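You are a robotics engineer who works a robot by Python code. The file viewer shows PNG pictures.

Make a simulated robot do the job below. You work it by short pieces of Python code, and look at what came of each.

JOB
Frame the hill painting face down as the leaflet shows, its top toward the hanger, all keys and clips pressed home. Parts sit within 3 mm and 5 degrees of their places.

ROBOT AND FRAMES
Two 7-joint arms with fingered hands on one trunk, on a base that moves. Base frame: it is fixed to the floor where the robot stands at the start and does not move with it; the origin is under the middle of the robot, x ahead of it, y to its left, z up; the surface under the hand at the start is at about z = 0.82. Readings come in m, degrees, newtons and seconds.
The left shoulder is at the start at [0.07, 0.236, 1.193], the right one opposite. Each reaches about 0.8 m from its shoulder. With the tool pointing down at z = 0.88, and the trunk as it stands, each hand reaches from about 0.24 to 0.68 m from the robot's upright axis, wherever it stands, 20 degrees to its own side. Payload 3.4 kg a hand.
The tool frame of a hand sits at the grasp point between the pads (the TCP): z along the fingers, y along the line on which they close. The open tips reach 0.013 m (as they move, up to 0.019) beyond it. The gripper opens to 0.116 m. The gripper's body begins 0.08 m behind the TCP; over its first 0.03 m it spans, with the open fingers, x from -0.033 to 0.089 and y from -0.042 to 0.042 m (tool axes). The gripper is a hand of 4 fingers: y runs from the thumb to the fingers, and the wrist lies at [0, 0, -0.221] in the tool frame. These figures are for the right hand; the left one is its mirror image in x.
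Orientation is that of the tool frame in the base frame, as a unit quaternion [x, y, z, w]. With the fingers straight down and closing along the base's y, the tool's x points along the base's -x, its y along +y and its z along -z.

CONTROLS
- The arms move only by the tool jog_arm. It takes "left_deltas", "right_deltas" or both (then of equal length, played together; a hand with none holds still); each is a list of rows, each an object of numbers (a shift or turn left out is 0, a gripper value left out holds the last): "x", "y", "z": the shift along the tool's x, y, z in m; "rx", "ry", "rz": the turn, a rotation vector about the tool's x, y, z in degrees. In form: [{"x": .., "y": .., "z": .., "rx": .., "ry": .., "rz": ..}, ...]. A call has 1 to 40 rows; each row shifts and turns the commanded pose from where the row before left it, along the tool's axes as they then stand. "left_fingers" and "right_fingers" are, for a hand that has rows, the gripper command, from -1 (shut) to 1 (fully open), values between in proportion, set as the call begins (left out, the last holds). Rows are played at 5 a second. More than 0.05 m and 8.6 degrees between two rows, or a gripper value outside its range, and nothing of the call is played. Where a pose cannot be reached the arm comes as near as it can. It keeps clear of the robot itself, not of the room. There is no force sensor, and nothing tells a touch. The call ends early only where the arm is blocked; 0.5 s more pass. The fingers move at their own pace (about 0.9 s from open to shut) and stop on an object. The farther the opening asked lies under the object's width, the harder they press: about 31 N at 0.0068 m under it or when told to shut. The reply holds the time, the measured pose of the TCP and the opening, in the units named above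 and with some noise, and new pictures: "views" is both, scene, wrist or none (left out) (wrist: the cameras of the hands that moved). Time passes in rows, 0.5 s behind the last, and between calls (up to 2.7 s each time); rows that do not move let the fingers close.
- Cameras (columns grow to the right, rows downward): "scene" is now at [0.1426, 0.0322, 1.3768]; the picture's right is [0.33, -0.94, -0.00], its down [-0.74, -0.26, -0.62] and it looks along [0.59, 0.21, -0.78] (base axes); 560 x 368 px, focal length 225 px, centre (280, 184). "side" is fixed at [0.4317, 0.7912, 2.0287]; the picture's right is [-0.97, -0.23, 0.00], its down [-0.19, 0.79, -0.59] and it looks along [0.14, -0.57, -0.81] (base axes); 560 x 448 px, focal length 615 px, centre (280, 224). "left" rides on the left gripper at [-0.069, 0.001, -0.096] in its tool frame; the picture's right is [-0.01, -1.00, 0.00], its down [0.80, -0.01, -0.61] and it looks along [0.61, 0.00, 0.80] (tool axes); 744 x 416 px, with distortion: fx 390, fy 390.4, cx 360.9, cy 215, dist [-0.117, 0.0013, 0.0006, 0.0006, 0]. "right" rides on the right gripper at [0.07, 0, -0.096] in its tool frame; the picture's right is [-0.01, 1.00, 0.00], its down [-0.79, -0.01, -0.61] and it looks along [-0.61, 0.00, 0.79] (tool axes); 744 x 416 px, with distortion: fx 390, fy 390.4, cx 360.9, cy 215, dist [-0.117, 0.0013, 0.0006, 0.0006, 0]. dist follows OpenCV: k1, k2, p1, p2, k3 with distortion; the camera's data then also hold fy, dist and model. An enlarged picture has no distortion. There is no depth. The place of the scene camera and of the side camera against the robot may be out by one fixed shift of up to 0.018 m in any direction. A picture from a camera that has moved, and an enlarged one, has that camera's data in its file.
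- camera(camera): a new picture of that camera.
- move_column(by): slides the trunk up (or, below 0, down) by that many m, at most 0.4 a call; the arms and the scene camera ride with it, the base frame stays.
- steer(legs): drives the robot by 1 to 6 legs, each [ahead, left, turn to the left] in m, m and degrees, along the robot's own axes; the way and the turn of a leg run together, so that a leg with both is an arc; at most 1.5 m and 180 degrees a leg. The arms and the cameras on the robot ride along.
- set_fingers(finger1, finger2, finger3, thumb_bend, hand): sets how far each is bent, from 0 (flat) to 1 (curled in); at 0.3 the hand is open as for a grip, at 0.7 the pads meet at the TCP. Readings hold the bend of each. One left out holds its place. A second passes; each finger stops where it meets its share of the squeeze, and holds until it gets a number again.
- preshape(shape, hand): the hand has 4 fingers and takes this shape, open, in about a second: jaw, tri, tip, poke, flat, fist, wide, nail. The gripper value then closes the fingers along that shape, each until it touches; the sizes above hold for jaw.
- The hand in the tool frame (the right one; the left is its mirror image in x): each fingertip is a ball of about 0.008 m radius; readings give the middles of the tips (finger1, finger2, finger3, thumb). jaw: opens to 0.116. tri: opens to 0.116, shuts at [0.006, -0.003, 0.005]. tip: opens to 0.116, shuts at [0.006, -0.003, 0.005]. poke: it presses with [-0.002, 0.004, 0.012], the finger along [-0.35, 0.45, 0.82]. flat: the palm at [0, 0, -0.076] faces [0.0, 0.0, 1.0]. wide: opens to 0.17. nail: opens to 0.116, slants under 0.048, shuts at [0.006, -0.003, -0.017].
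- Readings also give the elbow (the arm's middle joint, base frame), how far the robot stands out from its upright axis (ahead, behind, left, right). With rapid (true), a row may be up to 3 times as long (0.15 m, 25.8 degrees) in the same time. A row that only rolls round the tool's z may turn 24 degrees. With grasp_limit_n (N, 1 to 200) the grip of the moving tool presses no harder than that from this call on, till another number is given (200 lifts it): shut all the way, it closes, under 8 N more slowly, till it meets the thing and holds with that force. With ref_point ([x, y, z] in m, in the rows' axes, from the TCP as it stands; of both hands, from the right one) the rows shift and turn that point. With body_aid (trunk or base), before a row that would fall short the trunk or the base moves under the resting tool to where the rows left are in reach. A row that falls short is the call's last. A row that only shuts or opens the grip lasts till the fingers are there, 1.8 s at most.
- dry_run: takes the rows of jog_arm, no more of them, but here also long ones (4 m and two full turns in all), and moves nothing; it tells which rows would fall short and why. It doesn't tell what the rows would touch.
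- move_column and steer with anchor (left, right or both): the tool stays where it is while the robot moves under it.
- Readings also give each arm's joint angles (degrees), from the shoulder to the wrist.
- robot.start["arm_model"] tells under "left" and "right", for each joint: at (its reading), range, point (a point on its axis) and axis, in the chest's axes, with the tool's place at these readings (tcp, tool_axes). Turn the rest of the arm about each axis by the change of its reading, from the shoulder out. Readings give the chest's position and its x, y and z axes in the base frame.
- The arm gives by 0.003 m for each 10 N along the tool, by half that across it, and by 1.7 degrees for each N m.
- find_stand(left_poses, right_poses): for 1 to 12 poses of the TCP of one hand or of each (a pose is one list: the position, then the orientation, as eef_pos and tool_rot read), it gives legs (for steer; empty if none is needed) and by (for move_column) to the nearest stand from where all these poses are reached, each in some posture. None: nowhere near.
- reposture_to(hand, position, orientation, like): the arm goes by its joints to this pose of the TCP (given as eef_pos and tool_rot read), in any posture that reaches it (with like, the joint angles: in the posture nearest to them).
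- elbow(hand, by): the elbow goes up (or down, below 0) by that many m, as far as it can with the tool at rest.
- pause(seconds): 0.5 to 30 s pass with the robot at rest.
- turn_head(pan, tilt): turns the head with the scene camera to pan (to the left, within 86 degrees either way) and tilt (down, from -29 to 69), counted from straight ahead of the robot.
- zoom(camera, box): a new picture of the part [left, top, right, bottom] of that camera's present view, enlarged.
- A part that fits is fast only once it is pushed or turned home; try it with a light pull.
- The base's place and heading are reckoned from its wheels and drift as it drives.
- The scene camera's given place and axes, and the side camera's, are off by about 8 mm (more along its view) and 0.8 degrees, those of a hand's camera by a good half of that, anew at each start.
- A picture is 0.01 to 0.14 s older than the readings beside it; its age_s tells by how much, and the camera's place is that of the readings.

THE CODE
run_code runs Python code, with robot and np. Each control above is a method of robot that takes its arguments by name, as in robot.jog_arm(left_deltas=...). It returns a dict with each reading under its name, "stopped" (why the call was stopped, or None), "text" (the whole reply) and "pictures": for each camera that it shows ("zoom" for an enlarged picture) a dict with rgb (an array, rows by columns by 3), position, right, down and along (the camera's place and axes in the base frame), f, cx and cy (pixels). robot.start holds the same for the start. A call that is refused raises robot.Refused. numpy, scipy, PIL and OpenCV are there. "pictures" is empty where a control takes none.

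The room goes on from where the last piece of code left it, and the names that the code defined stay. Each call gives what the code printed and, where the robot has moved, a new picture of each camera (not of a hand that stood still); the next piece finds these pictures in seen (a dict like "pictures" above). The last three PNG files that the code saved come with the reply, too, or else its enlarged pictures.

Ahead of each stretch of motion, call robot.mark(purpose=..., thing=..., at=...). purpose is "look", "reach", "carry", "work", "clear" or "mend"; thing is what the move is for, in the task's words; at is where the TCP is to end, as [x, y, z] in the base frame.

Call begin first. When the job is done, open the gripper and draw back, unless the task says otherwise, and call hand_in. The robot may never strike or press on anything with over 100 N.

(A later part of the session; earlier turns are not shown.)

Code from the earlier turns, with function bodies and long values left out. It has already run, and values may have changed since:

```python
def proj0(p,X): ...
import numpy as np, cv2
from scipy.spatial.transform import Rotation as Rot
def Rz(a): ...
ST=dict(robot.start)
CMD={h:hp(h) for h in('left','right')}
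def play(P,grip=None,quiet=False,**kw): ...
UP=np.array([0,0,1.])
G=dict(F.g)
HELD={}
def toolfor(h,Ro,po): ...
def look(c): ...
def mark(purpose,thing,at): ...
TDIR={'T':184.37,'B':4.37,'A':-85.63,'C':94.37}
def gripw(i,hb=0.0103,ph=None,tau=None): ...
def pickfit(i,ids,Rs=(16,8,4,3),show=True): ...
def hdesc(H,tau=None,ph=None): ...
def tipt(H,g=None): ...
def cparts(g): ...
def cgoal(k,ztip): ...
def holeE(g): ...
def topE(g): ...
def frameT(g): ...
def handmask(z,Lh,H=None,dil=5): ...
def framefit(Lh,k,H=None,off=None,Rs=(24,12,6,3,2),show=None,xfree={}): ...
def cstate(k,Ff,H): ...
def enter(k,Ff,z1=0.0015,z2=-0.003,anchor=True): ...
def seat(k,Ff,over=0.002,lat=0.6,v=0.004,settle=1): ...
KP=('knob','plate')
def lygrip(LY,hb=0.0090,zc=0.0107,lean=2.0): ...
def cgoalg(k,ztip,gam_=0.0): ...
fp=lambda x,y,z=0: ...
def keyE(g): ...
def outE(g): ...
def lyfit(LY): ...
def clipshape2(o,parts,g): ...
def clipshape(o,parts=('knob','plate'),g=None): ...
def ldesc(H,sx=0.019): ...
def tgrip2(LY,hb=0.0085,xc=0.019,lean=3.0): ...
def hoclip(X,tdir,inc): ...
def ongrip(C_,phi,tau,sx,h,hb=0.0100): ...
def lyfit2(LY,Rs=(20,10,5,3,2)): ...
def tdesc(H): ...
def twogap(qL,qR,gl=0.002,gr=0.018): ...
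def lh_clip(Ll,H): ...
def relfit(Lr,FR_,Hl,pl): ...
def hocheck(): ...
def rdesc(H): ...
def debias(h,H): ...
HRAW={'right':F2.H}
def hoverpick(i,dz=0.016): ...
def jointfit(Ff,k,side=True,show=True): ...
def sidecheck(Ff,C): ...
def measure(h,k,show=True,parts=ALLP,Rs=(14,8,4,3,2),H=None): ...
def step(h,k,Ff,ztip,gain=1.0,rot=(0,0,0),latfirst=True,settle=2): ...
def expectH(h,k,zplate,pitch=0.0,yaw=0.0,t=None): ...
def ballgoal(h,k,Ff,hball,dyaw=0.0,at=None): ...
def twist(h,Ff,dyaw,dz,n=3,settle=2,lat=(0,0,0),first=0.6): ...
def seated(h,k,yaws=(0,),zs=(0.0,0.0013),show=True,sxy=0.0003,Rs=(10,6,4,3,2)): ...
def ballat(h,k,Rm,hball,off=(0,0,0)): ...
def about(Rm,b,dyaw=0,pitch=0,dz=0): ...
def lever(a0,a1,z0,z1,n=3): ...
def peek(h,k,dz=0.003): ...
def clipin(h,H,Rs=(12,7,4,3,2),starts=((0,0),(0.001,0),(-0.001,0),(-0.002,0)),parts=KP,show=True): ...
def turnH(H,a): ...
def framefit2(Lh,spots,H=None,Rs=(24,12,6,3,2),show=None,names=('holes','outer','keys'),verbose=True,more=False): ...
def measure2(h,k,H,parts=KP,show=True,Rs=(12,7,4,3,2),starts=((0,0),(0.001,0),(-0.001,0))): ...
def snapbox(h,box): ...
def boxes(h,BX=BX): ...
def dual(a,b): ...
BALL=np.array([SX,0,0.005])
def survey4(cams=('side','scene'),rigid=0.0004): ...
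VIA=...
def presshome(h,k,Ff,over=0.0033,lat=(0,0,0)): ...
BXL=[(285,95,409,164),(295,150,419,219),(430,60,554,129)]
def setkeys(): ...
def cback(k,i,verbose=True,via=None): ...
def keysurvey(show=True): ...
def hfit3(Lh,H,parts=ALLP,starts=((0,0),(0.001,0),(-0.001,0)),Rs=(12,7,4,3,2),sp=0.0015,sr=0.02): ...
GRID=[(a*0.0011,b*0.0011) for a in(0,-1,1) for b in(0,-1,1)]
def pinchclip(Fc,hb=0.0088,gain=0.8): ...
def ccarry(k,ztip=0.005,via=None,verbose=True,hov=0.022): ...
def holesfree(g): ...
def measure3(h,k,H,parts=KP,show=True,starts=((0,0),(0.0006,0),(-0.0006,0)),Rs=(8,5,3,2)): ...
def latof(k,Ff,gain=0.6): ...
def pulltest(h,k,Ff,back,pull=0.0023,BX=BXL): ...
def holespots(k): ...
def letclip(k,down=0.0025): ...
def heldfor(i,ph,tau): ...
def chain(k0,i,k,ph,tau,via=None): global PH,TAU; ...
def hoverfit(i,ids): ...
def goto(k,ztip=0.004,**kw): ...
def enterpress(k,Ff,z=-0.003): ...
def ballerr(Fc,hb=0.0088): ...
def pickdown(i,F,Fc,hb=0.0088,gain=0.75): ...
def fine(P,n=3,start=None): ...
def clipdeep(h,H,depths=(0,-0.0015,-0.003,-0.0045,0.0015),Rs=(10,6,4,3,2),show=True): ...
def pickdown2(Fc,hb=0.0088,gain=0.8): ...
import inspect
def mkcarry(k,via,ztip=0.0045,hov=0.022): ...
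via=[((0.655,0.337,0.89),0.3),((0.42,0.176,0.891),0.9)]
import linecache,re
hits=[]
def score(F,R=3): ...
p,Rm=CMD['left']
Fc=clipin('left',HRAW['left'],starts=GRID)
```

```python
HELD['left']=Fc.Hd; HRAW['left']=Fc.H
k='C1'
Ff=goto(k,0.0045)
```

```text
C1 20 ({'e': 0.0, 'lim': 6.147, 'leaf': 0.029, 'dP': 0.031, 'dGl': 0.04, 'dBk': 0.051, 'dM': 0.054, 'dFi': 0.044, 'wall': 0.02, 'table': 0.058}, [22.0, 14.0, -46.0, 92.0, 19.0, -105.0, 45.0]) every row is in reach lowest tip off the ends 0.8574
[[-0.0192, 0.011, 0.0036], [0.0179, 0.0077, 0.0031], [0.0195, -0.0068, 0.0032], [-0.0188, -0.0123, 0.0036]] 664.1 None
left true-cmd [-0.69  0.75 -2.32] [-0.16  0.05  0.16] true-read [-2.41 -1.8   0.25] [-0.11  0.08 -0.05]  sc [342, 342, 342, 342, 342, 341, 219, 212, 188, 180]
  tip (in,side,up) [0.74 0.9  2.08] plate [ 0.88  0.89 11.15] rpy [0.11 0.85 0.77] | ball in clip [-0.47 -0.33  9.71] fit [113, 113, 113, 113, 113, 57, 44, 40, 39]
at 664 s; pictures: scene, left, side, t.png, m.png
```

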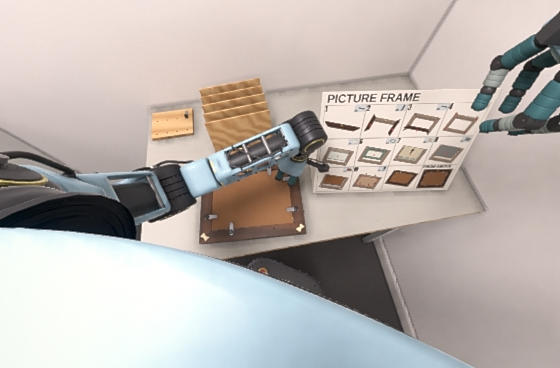

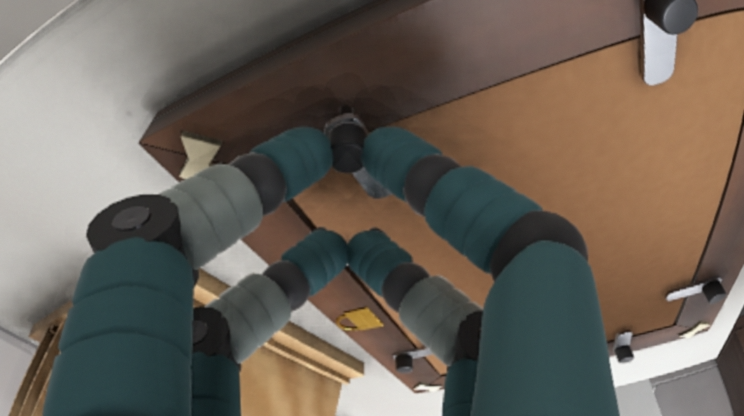

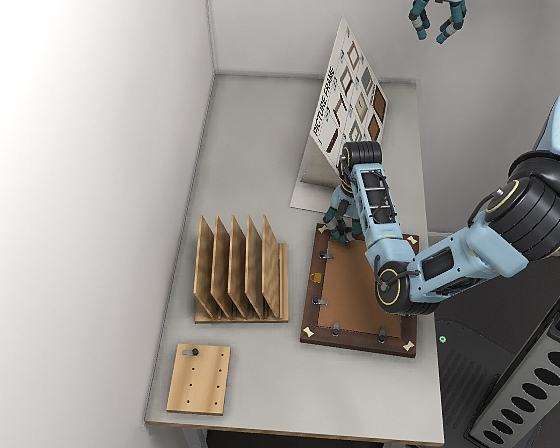

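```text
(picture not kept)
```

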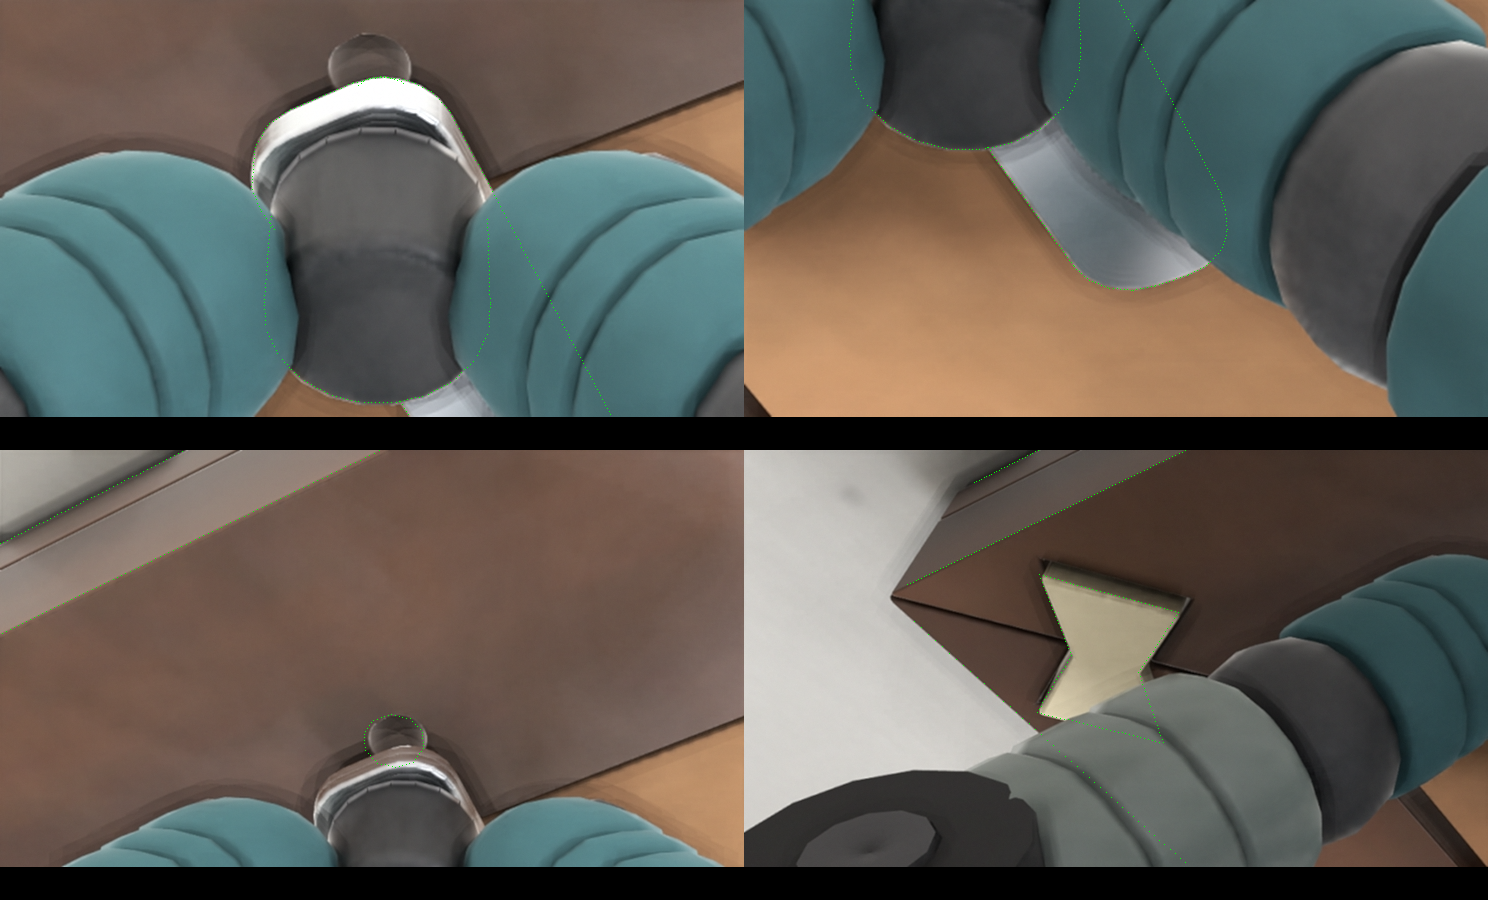

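```python
step('left',k,Ff,0.001,gain=0.8,rot=(0,0,1),settle=0); Ff=measure3('left',k,HRAW['left'],parts=KP)
```

```text
step [ 0.77 -0.53  0.  ] -1.08 [[-0.0192, 0.011, 0.0036], [0.0179, 0.0077, 0.0031], [0.0195, -0.0068, 0.0032], [-0.0188, -0.0123, 0.0036]] 665.2
left true-cmd [-0.    0.66 -0.33] [-0.06  0.14 -0.02] true-read [-3.6  -1.16  0.26] [-0.2   0.1   0.14]  sc [337, 337, 337, 337, 337, 336, 336, 336, 336, 336]
  tip (in,side,up) [ 0.04 -0.4   3.02] plate [ 0.16 -0.43 12.09] rpy [ 0.15  0.75 -0.24] | ball in clip [-0.45 -0.35  9.66] fit [110, 110, 110]
at 665 s; pictures: scene, side, t.png, m.png
```

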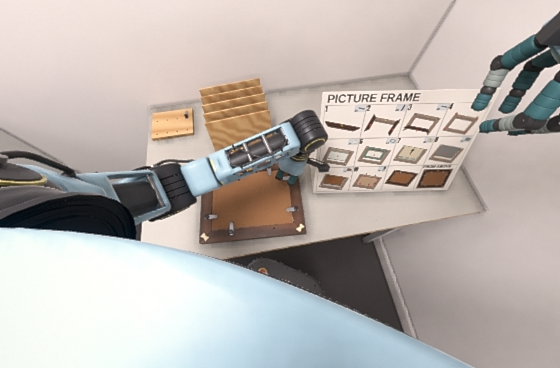

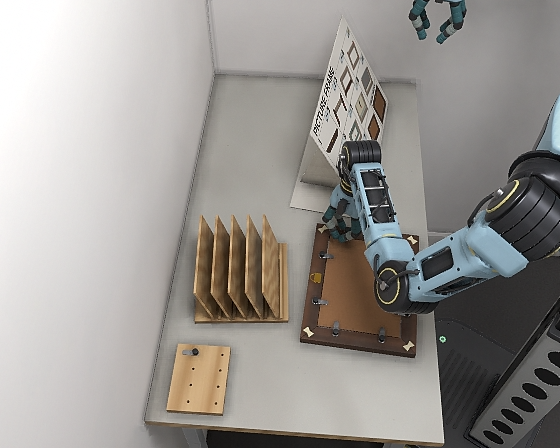

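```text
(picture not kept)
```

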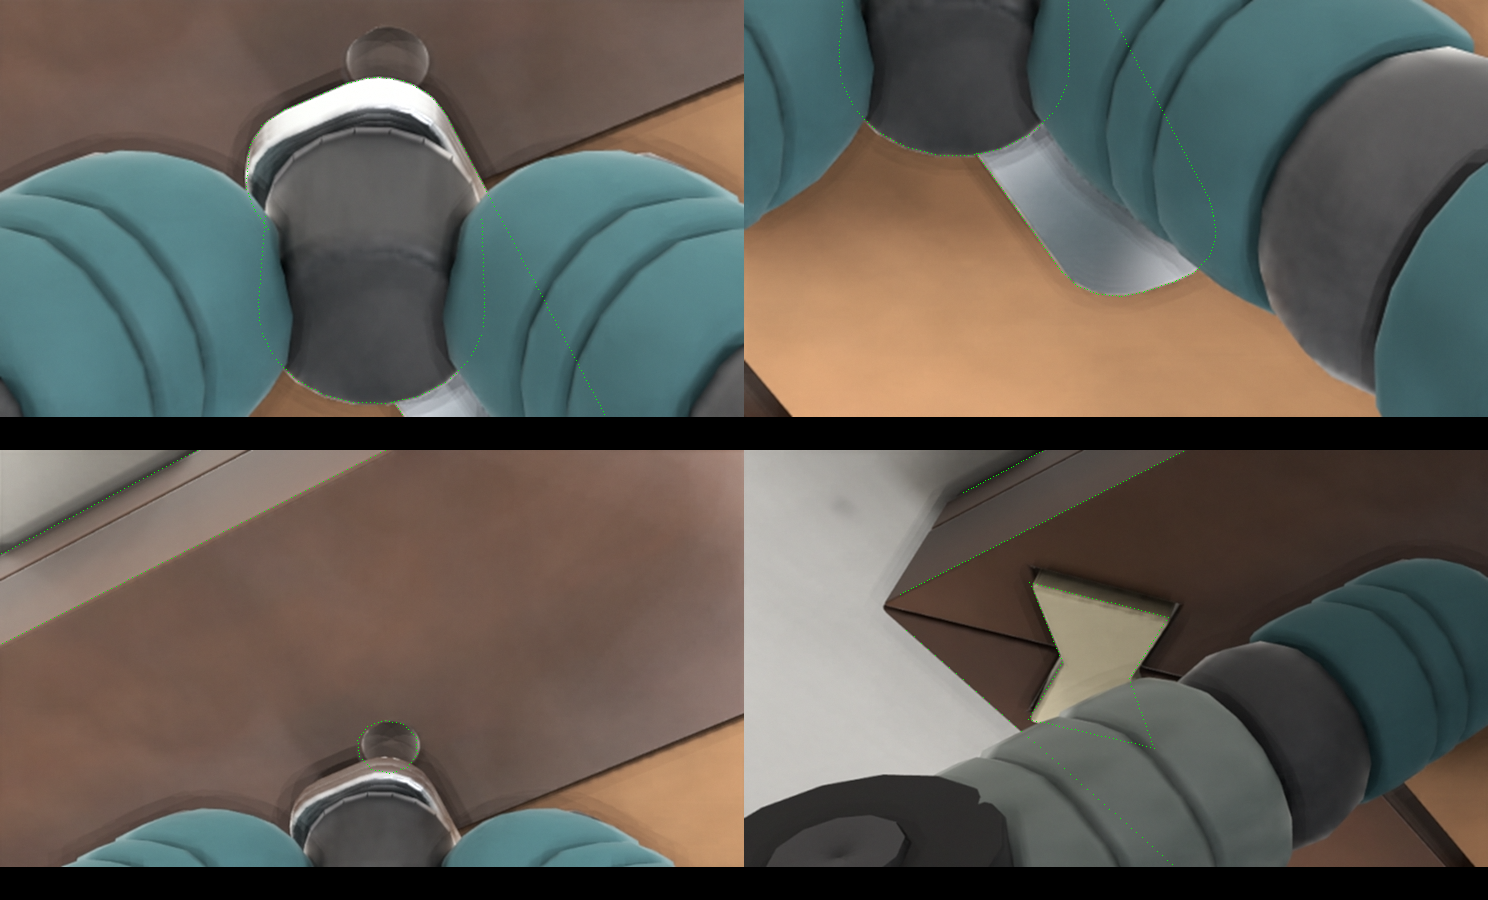

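```python
Ff=enterpress(k,Ff,z=-0.0026)
```

```text
step [-0.32 -0.06  0.  ] -5.62 [[-0.0192, 0.011, 0.0036], [0.0179, 0.0077, 0.0031], [0.0195, -0.0068, 0.0032], [-0.0188, -0.0123, 0.0036]] 666.3
left true-cmd [0.65 1.21 0.79] [-0.05  0.1  -0.04] true-read [-3.57 -0.77  1.45] [-0.19  0.06  0.12]  sc [332, 332, 332, 332, 332, 332, 332, 332, 331, 190]
  tip (in,side,up) [ 0.05 -0.1  -1.34] plate [ 0.24 -0.3   7.72] rpy [ 1.28  1.22 -1.01] | ball in clip [-0.13 -0.66  9.54] fit [79, 78, 27]
not pressed
at 666 s; pictures: scene, left, side, t.png, m.png
```

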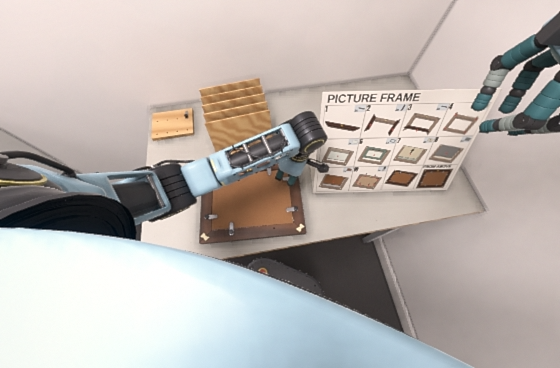

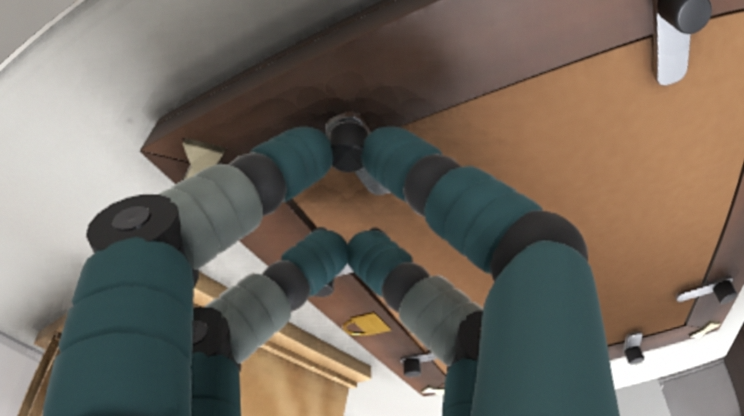

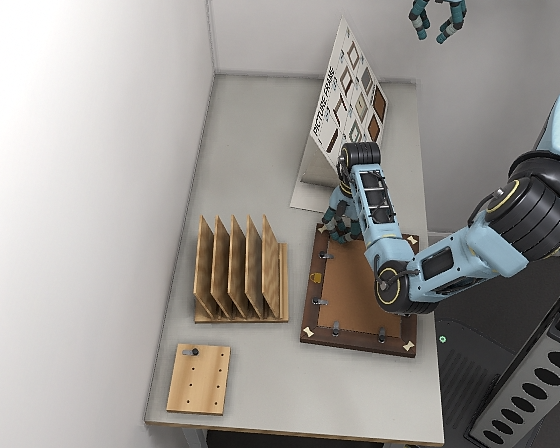

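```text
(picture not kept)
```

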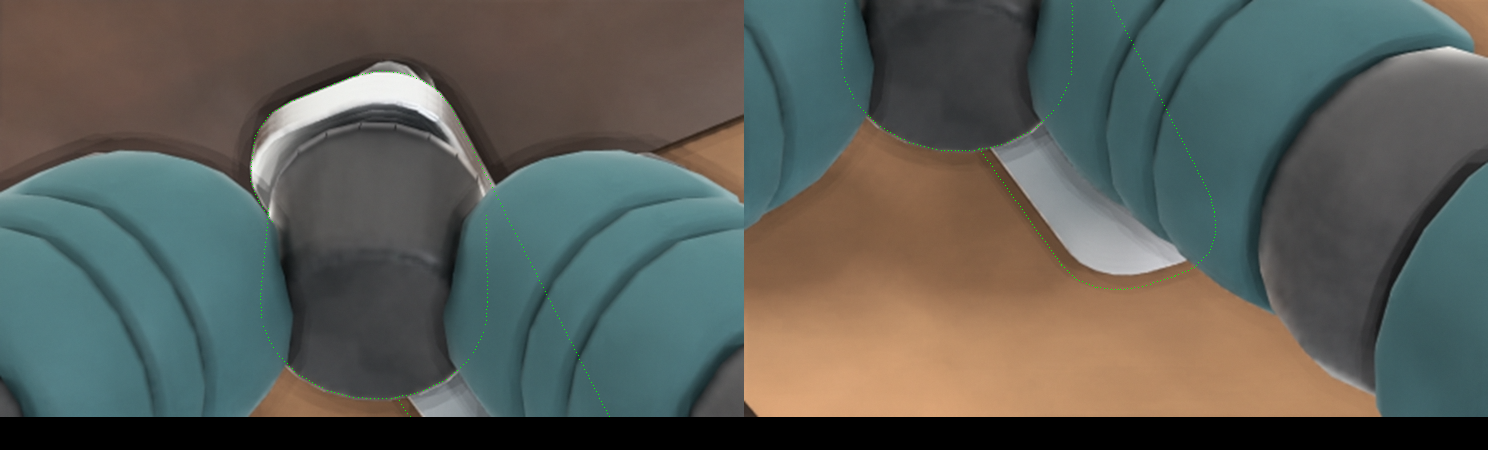

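```python
Lh=look('left'); out=[]
H0=HRAW['left']
for ang in (0,-2,-4,-6,2):
    dR=Rot.from_rotvec([0,np.radians(ang),0]).as_matrix()
    H=(dR@H0[0],BALL+dR@(H0[1]-BALL))
    F_=hfit3(Lh,H,parts=KP,starts=GRID[:3],Rs=(14,9,5,3,2),sr=0.05)
    Hd=debias('left',F_.H); print(ang,round(F_.sc),(Hd[0].T@(BALL-Hd[1])*1000).round(2),np.degrees(Rot.from_matrix(Rz(np.radians(TDIR['C'])).T@Lh['Rt']@Hd[0]).as_rotvec()).round(1)); out.append(F_)
out.sort(key=lambda f:-f.sc)
Ff=measure3('left',k,out[0].H,parts=KP)
```

```text
0 101 [-0.43 -0.44  9.81] [ 2.7  2.8 -0.1]
-2 102 [-0.43 -0.44  9.81] [ 2.9  2.9 -0.2]
-4 97 [-0.37 -0.47  9.73] [ 2.8  2.9 -0.1]
-6 82 [-0.42 -0.49  9.73] [ 2.7  3.4 -0.4]
2 85 [ 0.01 -0.67  9.4 ] [2.2 0.9 1.1]
left true-cmd [0.61 1.2  0.81] [-0.05  0.09 -0.04] true-read [-3.61 -0.78  1.47] [-0.19  0.05  0.11]  sc [329, 328, 328, 328, 328, 327, 327, 327, 327, 189]
  tip (in,side,up) [-0.22  0.35 -1.56] plate [ 0.24 -0.15  7.48] rpy [ 3.21  2.89 -0.21] | ball in clip [-0.43 -0.42  9.81] fit [103, 103, 103]
at 666 s; pictures: t.png, m.png
```

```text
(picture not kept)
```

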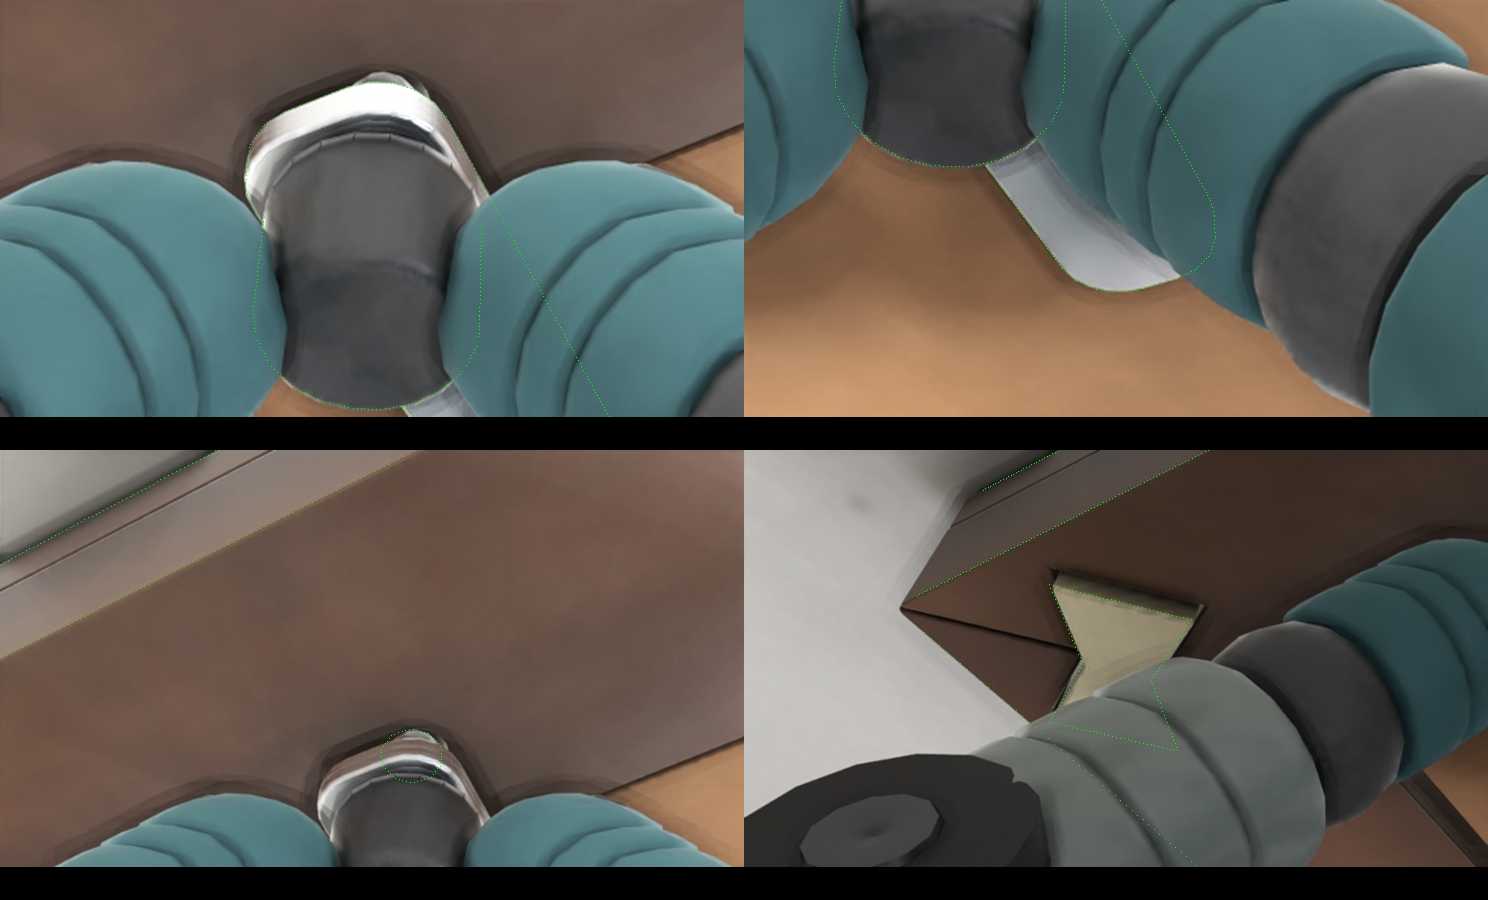

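```python
from PIL import Image
r=robot.zoom(camera='left',box=[318,96,378,136]); im=r['pictures']['zoom']['rgb']
a=(255*(im/255.)**0.6).astype(np.uint8); Image.fromarray(a).resize((a.shape[1]*2,a.shape[0]*2),Image.BICUBIC).save('z.png')
print({x:round(G[x]*1000,2) for x in G if x.startswith('c') and isinstance(G[x],float)}, {x:round(G[x]*1000,2) for x in G if x.startswith('h') and isinstance(G[x],float)})
```

```text
{'c': 10.3, 'cKr': 5.94, 'cKh': 11.97, 'cKf': 1.21, 'cK0': 2.5, 'cPr': 6.99, 'cPf': 28.18, 'cPw': 5.07, 'cPc': 3.98, 'cPt': 2.49, 'cPe': 0.42, 'cGr': 1.97, 'cGl': 9.07, 'cGf': 1.05, 'cbx': np.float64(677.73), 'cby': np.float64(296.72), 'cbt': np.float64(168.57), 'c0x': 0.0, 'c0y': 0.0, 'c0t': 0.0, 'c1x': 0.0, 'c1y': 0.0, 'c1t': 0.0, 'c2x': 0.0, 'c2y': 0.0, 'c2t': 0.0, 'c3x': 0.0, 'c3y': 0.0, 'c3t': 0.0, 'c4x': 0.0, 'c4y': 0.0, 'c4t': 0.0, 'c5x': 0.0, 'c5y': 0.0, 'c5t': 0.0, 'c6x': 0.0, 'c6y': 0.0, 'c6t': 0.0, 'c7x': 0.0, 'c7y': 0.0, 'c7t': 0.0, 'cPv': 5.85, 'cPd': 3.95, 'cP0': 0.0, 'cGt': 1.14} {'hl': 5.9, 'hR': 2.5}
at 666 s; pictures: z.png
```

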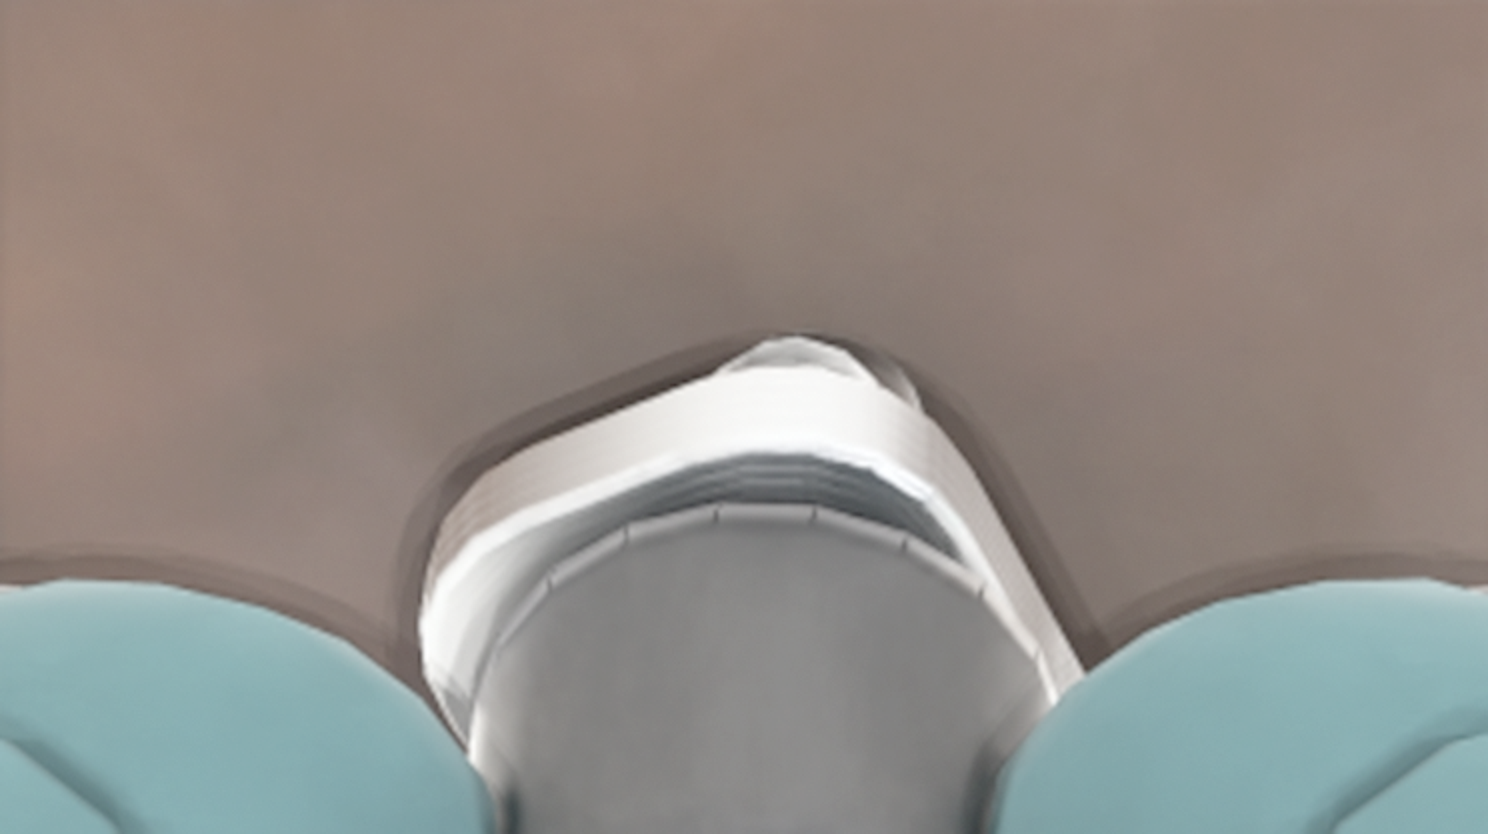

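```python
Rg=Rz(np.radians(TDIR['C'])); knob=Ff.plate+(Ff.plate-Ff.tip)*9.8/9.07; print(knob.round(2))
lat=-Rg@(knob*[1,1,0])/1000*0.8; p,Rm=CMD['left']
play({'left':[(p+lat*0.7-UP*0.0005,Rm),(p+lat-UP*0.002,Rm)]},quiet=True); print(ST['left_fingertips'],ST['time_s'])
def measure4(k,angs=(0,-2,2)):
    Lh=look('left'); out=[]; H0=HRAW['left']
    for ang in angs:
        dR=Rot.from_rotvec([0,np.radians(ang),0]).as_matrix()
        out.append(hfit3(Lh,(dR@H0[0],BALL+dR@(H0[1]-BALL)),parts=KP,starts=GRID[:3],Rs=(14,9,5,3,2),sr=0.05))
    out.sort(key=lambda f:-f.sc); return measure3('left',k,out[0].H,parts=KP)
Ff=measure4(k)
```

```text
[ 0.73 -0.7  17.25]
[[-0.0192, 0.011, 0.0036], [0.0179, 0.0077, 0.0031], [0.0195, -0.0068, 0.0032], [-0.0188, -0.0123, 0.0036]] 667.0
left true-cmd [0.65 0.65 0.92] [-0.08  0.05 -0.08] true-read [-2.46 -0.59  0.39] [-0.23  0.01  0.07]  sc [327, 327, 327, 327, 327, 327, 327, 326, 326, 188]
  tip (in,side,up) [-0.6   0.43 -3.41] plate [-0.48  0.14  5.65] rpy [ 1.84  0.75 -0.1 ] | ball in clip [-0.49 -0.38  9.75] fit [110, 110, 110]
at 667 s; pictures: scene, side, t.png, m.png
```

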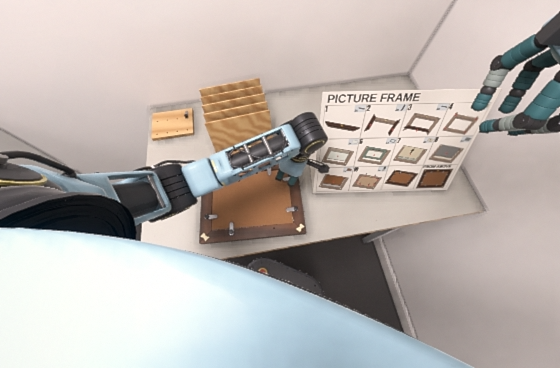

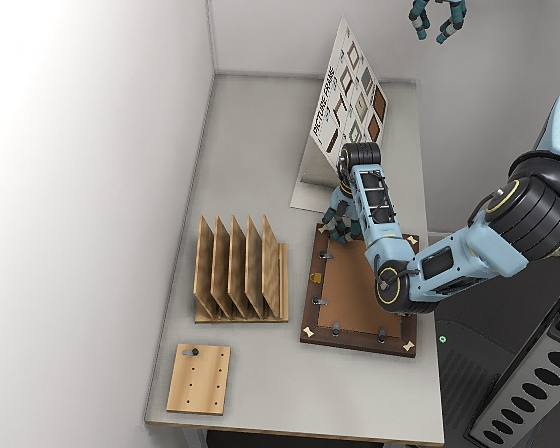

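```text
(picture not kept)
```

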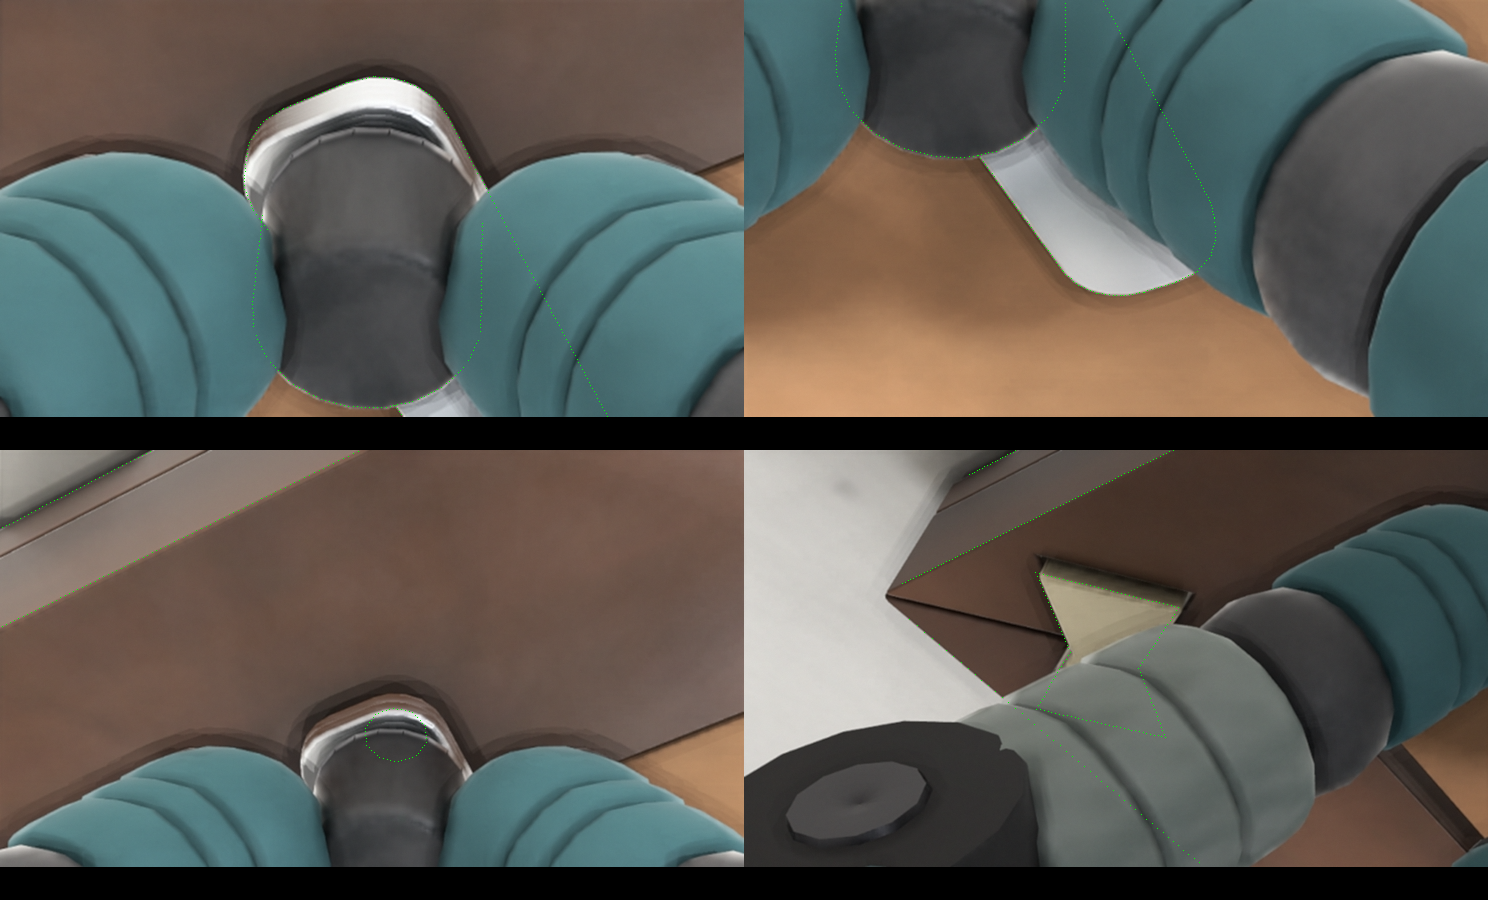

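```python
presshome('left',k,Ff,over=0.0033,lat=latof(k,Ff,0.4)); Ff=measure3('left',k,HRAW['left'],starts=GRID)
```

```text
pressed [[-0.0188, 0.011, 0.0031], [0.0193, 0.0059, 0.002], [0.0191, -0.0063, 0.002], [-0.0188, -0.0123, 0.0036]] 668.4 give [0.9 0.1 2.3]
left true-cmd [-0.62  0.43  3.46] [-0.35  0.18 -0.09] true-read [-4.64 -0.86  0.58] [-0.17  0.07  0.07]  sc [307, 307, 307, 307, 307, 306, 306, 306, 189, 106]
  tip (in,side,up) [-1.15  1.31 -7.2 ] plate [-1.09  1.2   1.87] rpy [ 0.69  0.37 -0.47] | ball in clip [ 0.29 -0.48  7.2 ] fit [66, 38, 26, 24, 20, 17, 16, 11, 9]
at 668 s; pictures: scene, left, side, t.png, m.png
```

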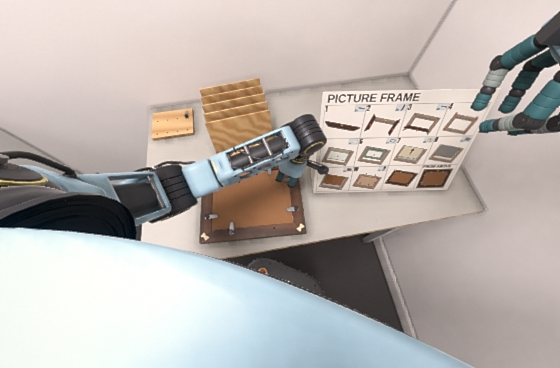

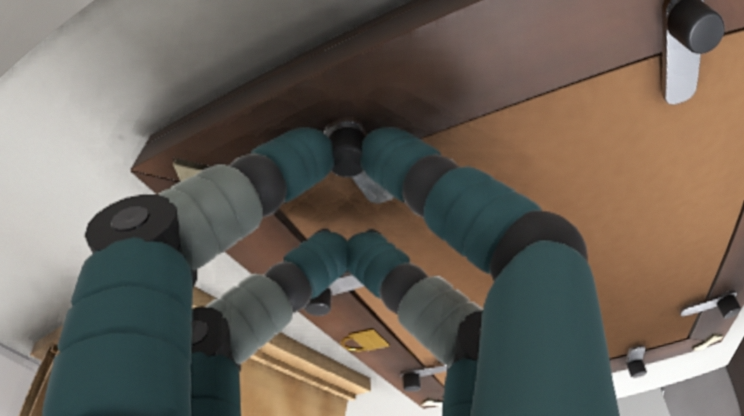

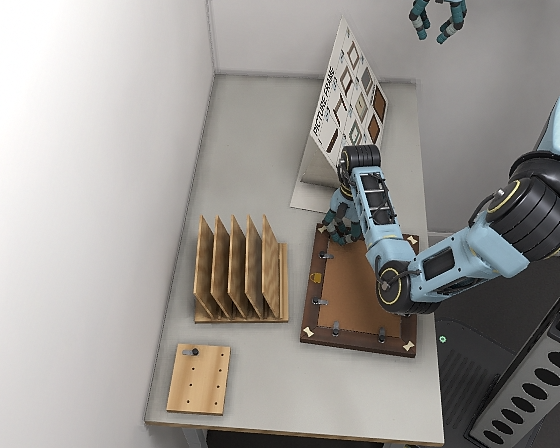

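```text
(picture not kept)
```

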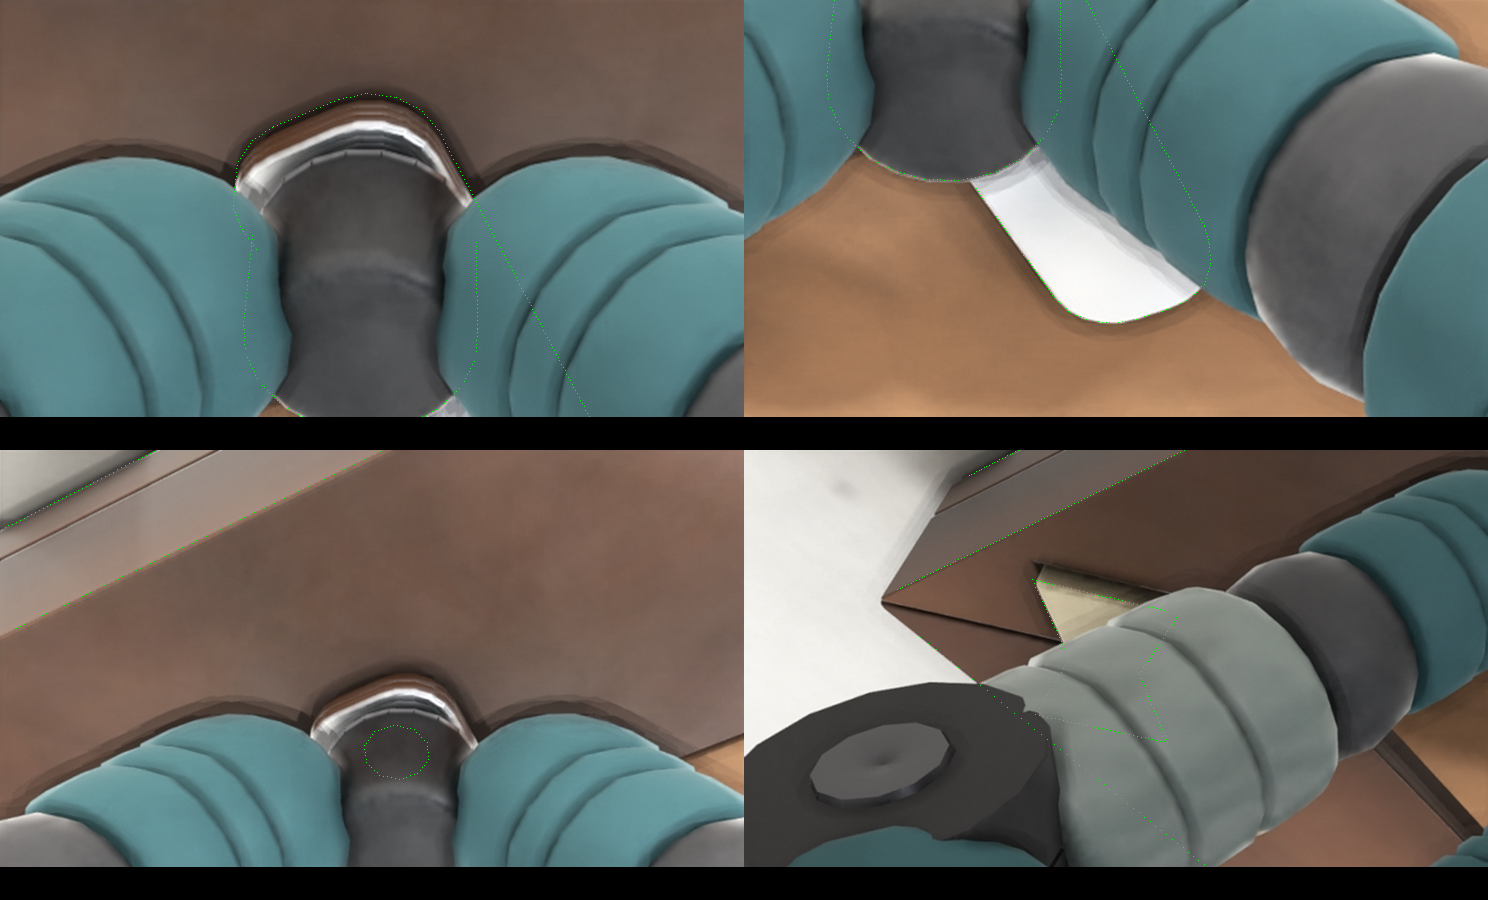

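```python
Ff=pulltest('left',k,Ff,0.003,pull=0.0028,BX=BXL[:2]+[(400,100,524,169)])
```

```text
pulled [[-0.0195, 0.0112, 0.0038], [0.0192, 0.0076, 0.0035], [0.019, -0.0069, 0.0035], [-0.0196, -0.0118, 0.0052]] 669.4
left true-cmd [-0.25  0.67 -1.27] [ 0.01  0.08 -0.03] true-read [-3.94  1.08  0.06] [-0.19  0.15 -0.03]  sc [295, 294, 294, 294, 294, 294, 294, 195, 191, 176]
  tip (in,side,up) [ 0.02  0.51 -8.71] plate [0.09 0.48 0.36] rpy [ 0.15  0.41 -0.22] | ball in clip [-0.67 -0.25  9.66] fit [105, 97, 63, 45, 39, 38, 33, 32, 29]
plate rose by -1.51 hand rose by 1.08 of 5.8
at 669 s; pictures: scene, side, t.png, m.png
```

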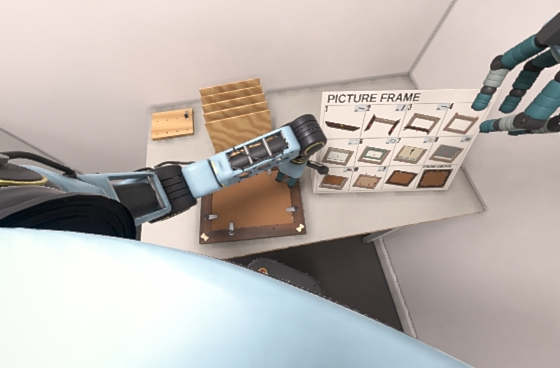

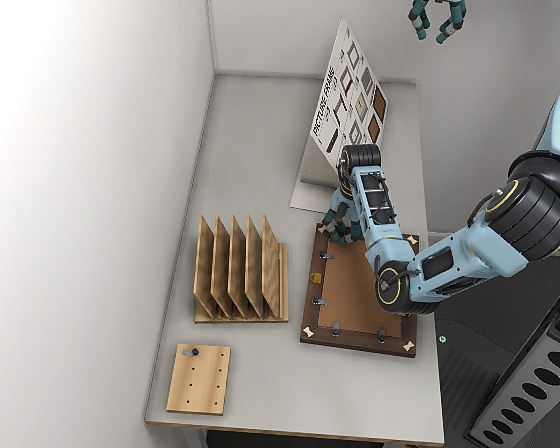

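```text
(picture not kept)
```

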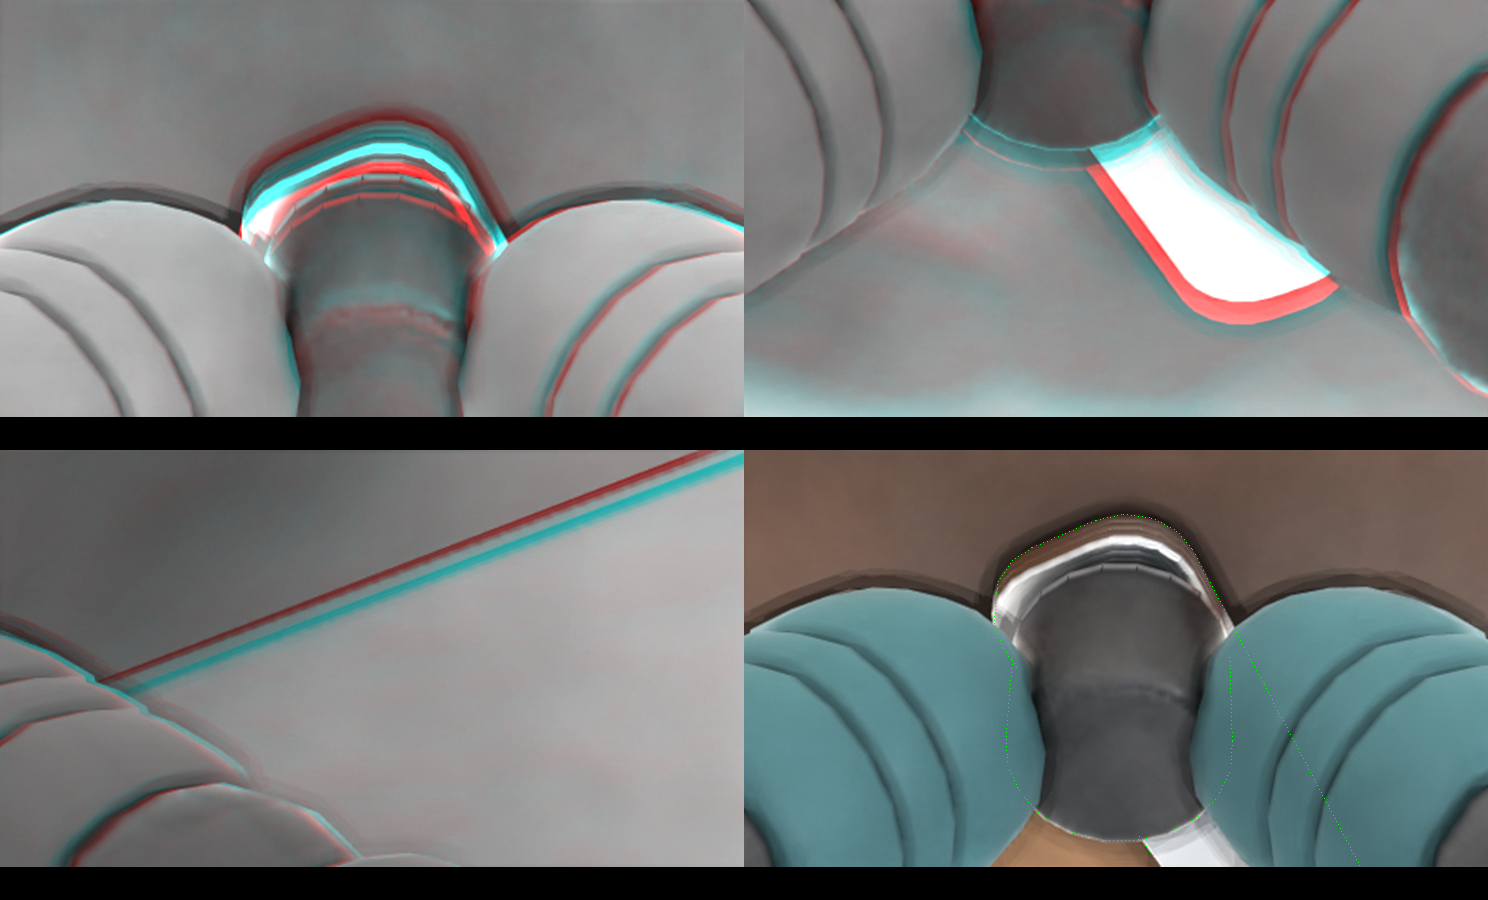

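```python
Fs=letclip(k)
```

```text
[[-0.019, 0.0158, 0.0027], [0.0196, 0.0161, 0.0038], [0.019, -0.0171, 0.0046], [-0.0189, -0.0171, 0.0042]] 671.6
left true-cmd [ 0.45  2.15 -0.81] [-0.12  0.05 -0.04] true-read [-2.8  -0.66  0.51] [-0.07  0.14  0.13]  sc [340, 339, 339, 338]
   plate [-0.18  0.51  0.86] rpy [ 0.52  0.33 -0.11] 156
   plate [-0.15  0.5   0.81] rpy [ 0.51  0.31 -0.12] 154
   plate [-0.08  0.33  0.81] rpy [-0.55 -0.33 -1.54] 128
   ball over hole [ 0.88 -0.6  22.01]
at 672 s; pictures: scene, left, side, t.png, m.png
```

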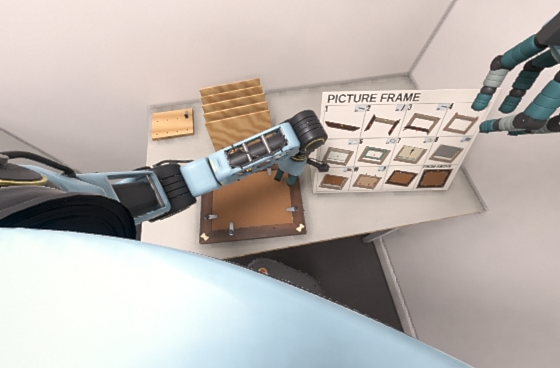

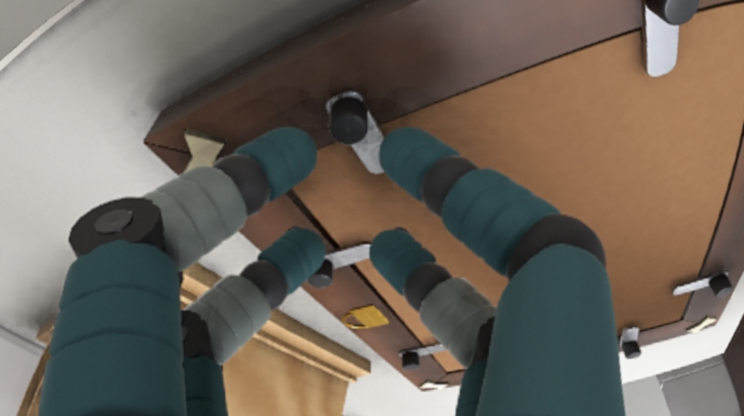

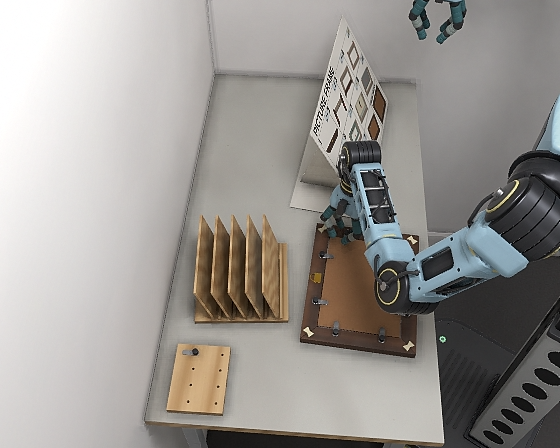

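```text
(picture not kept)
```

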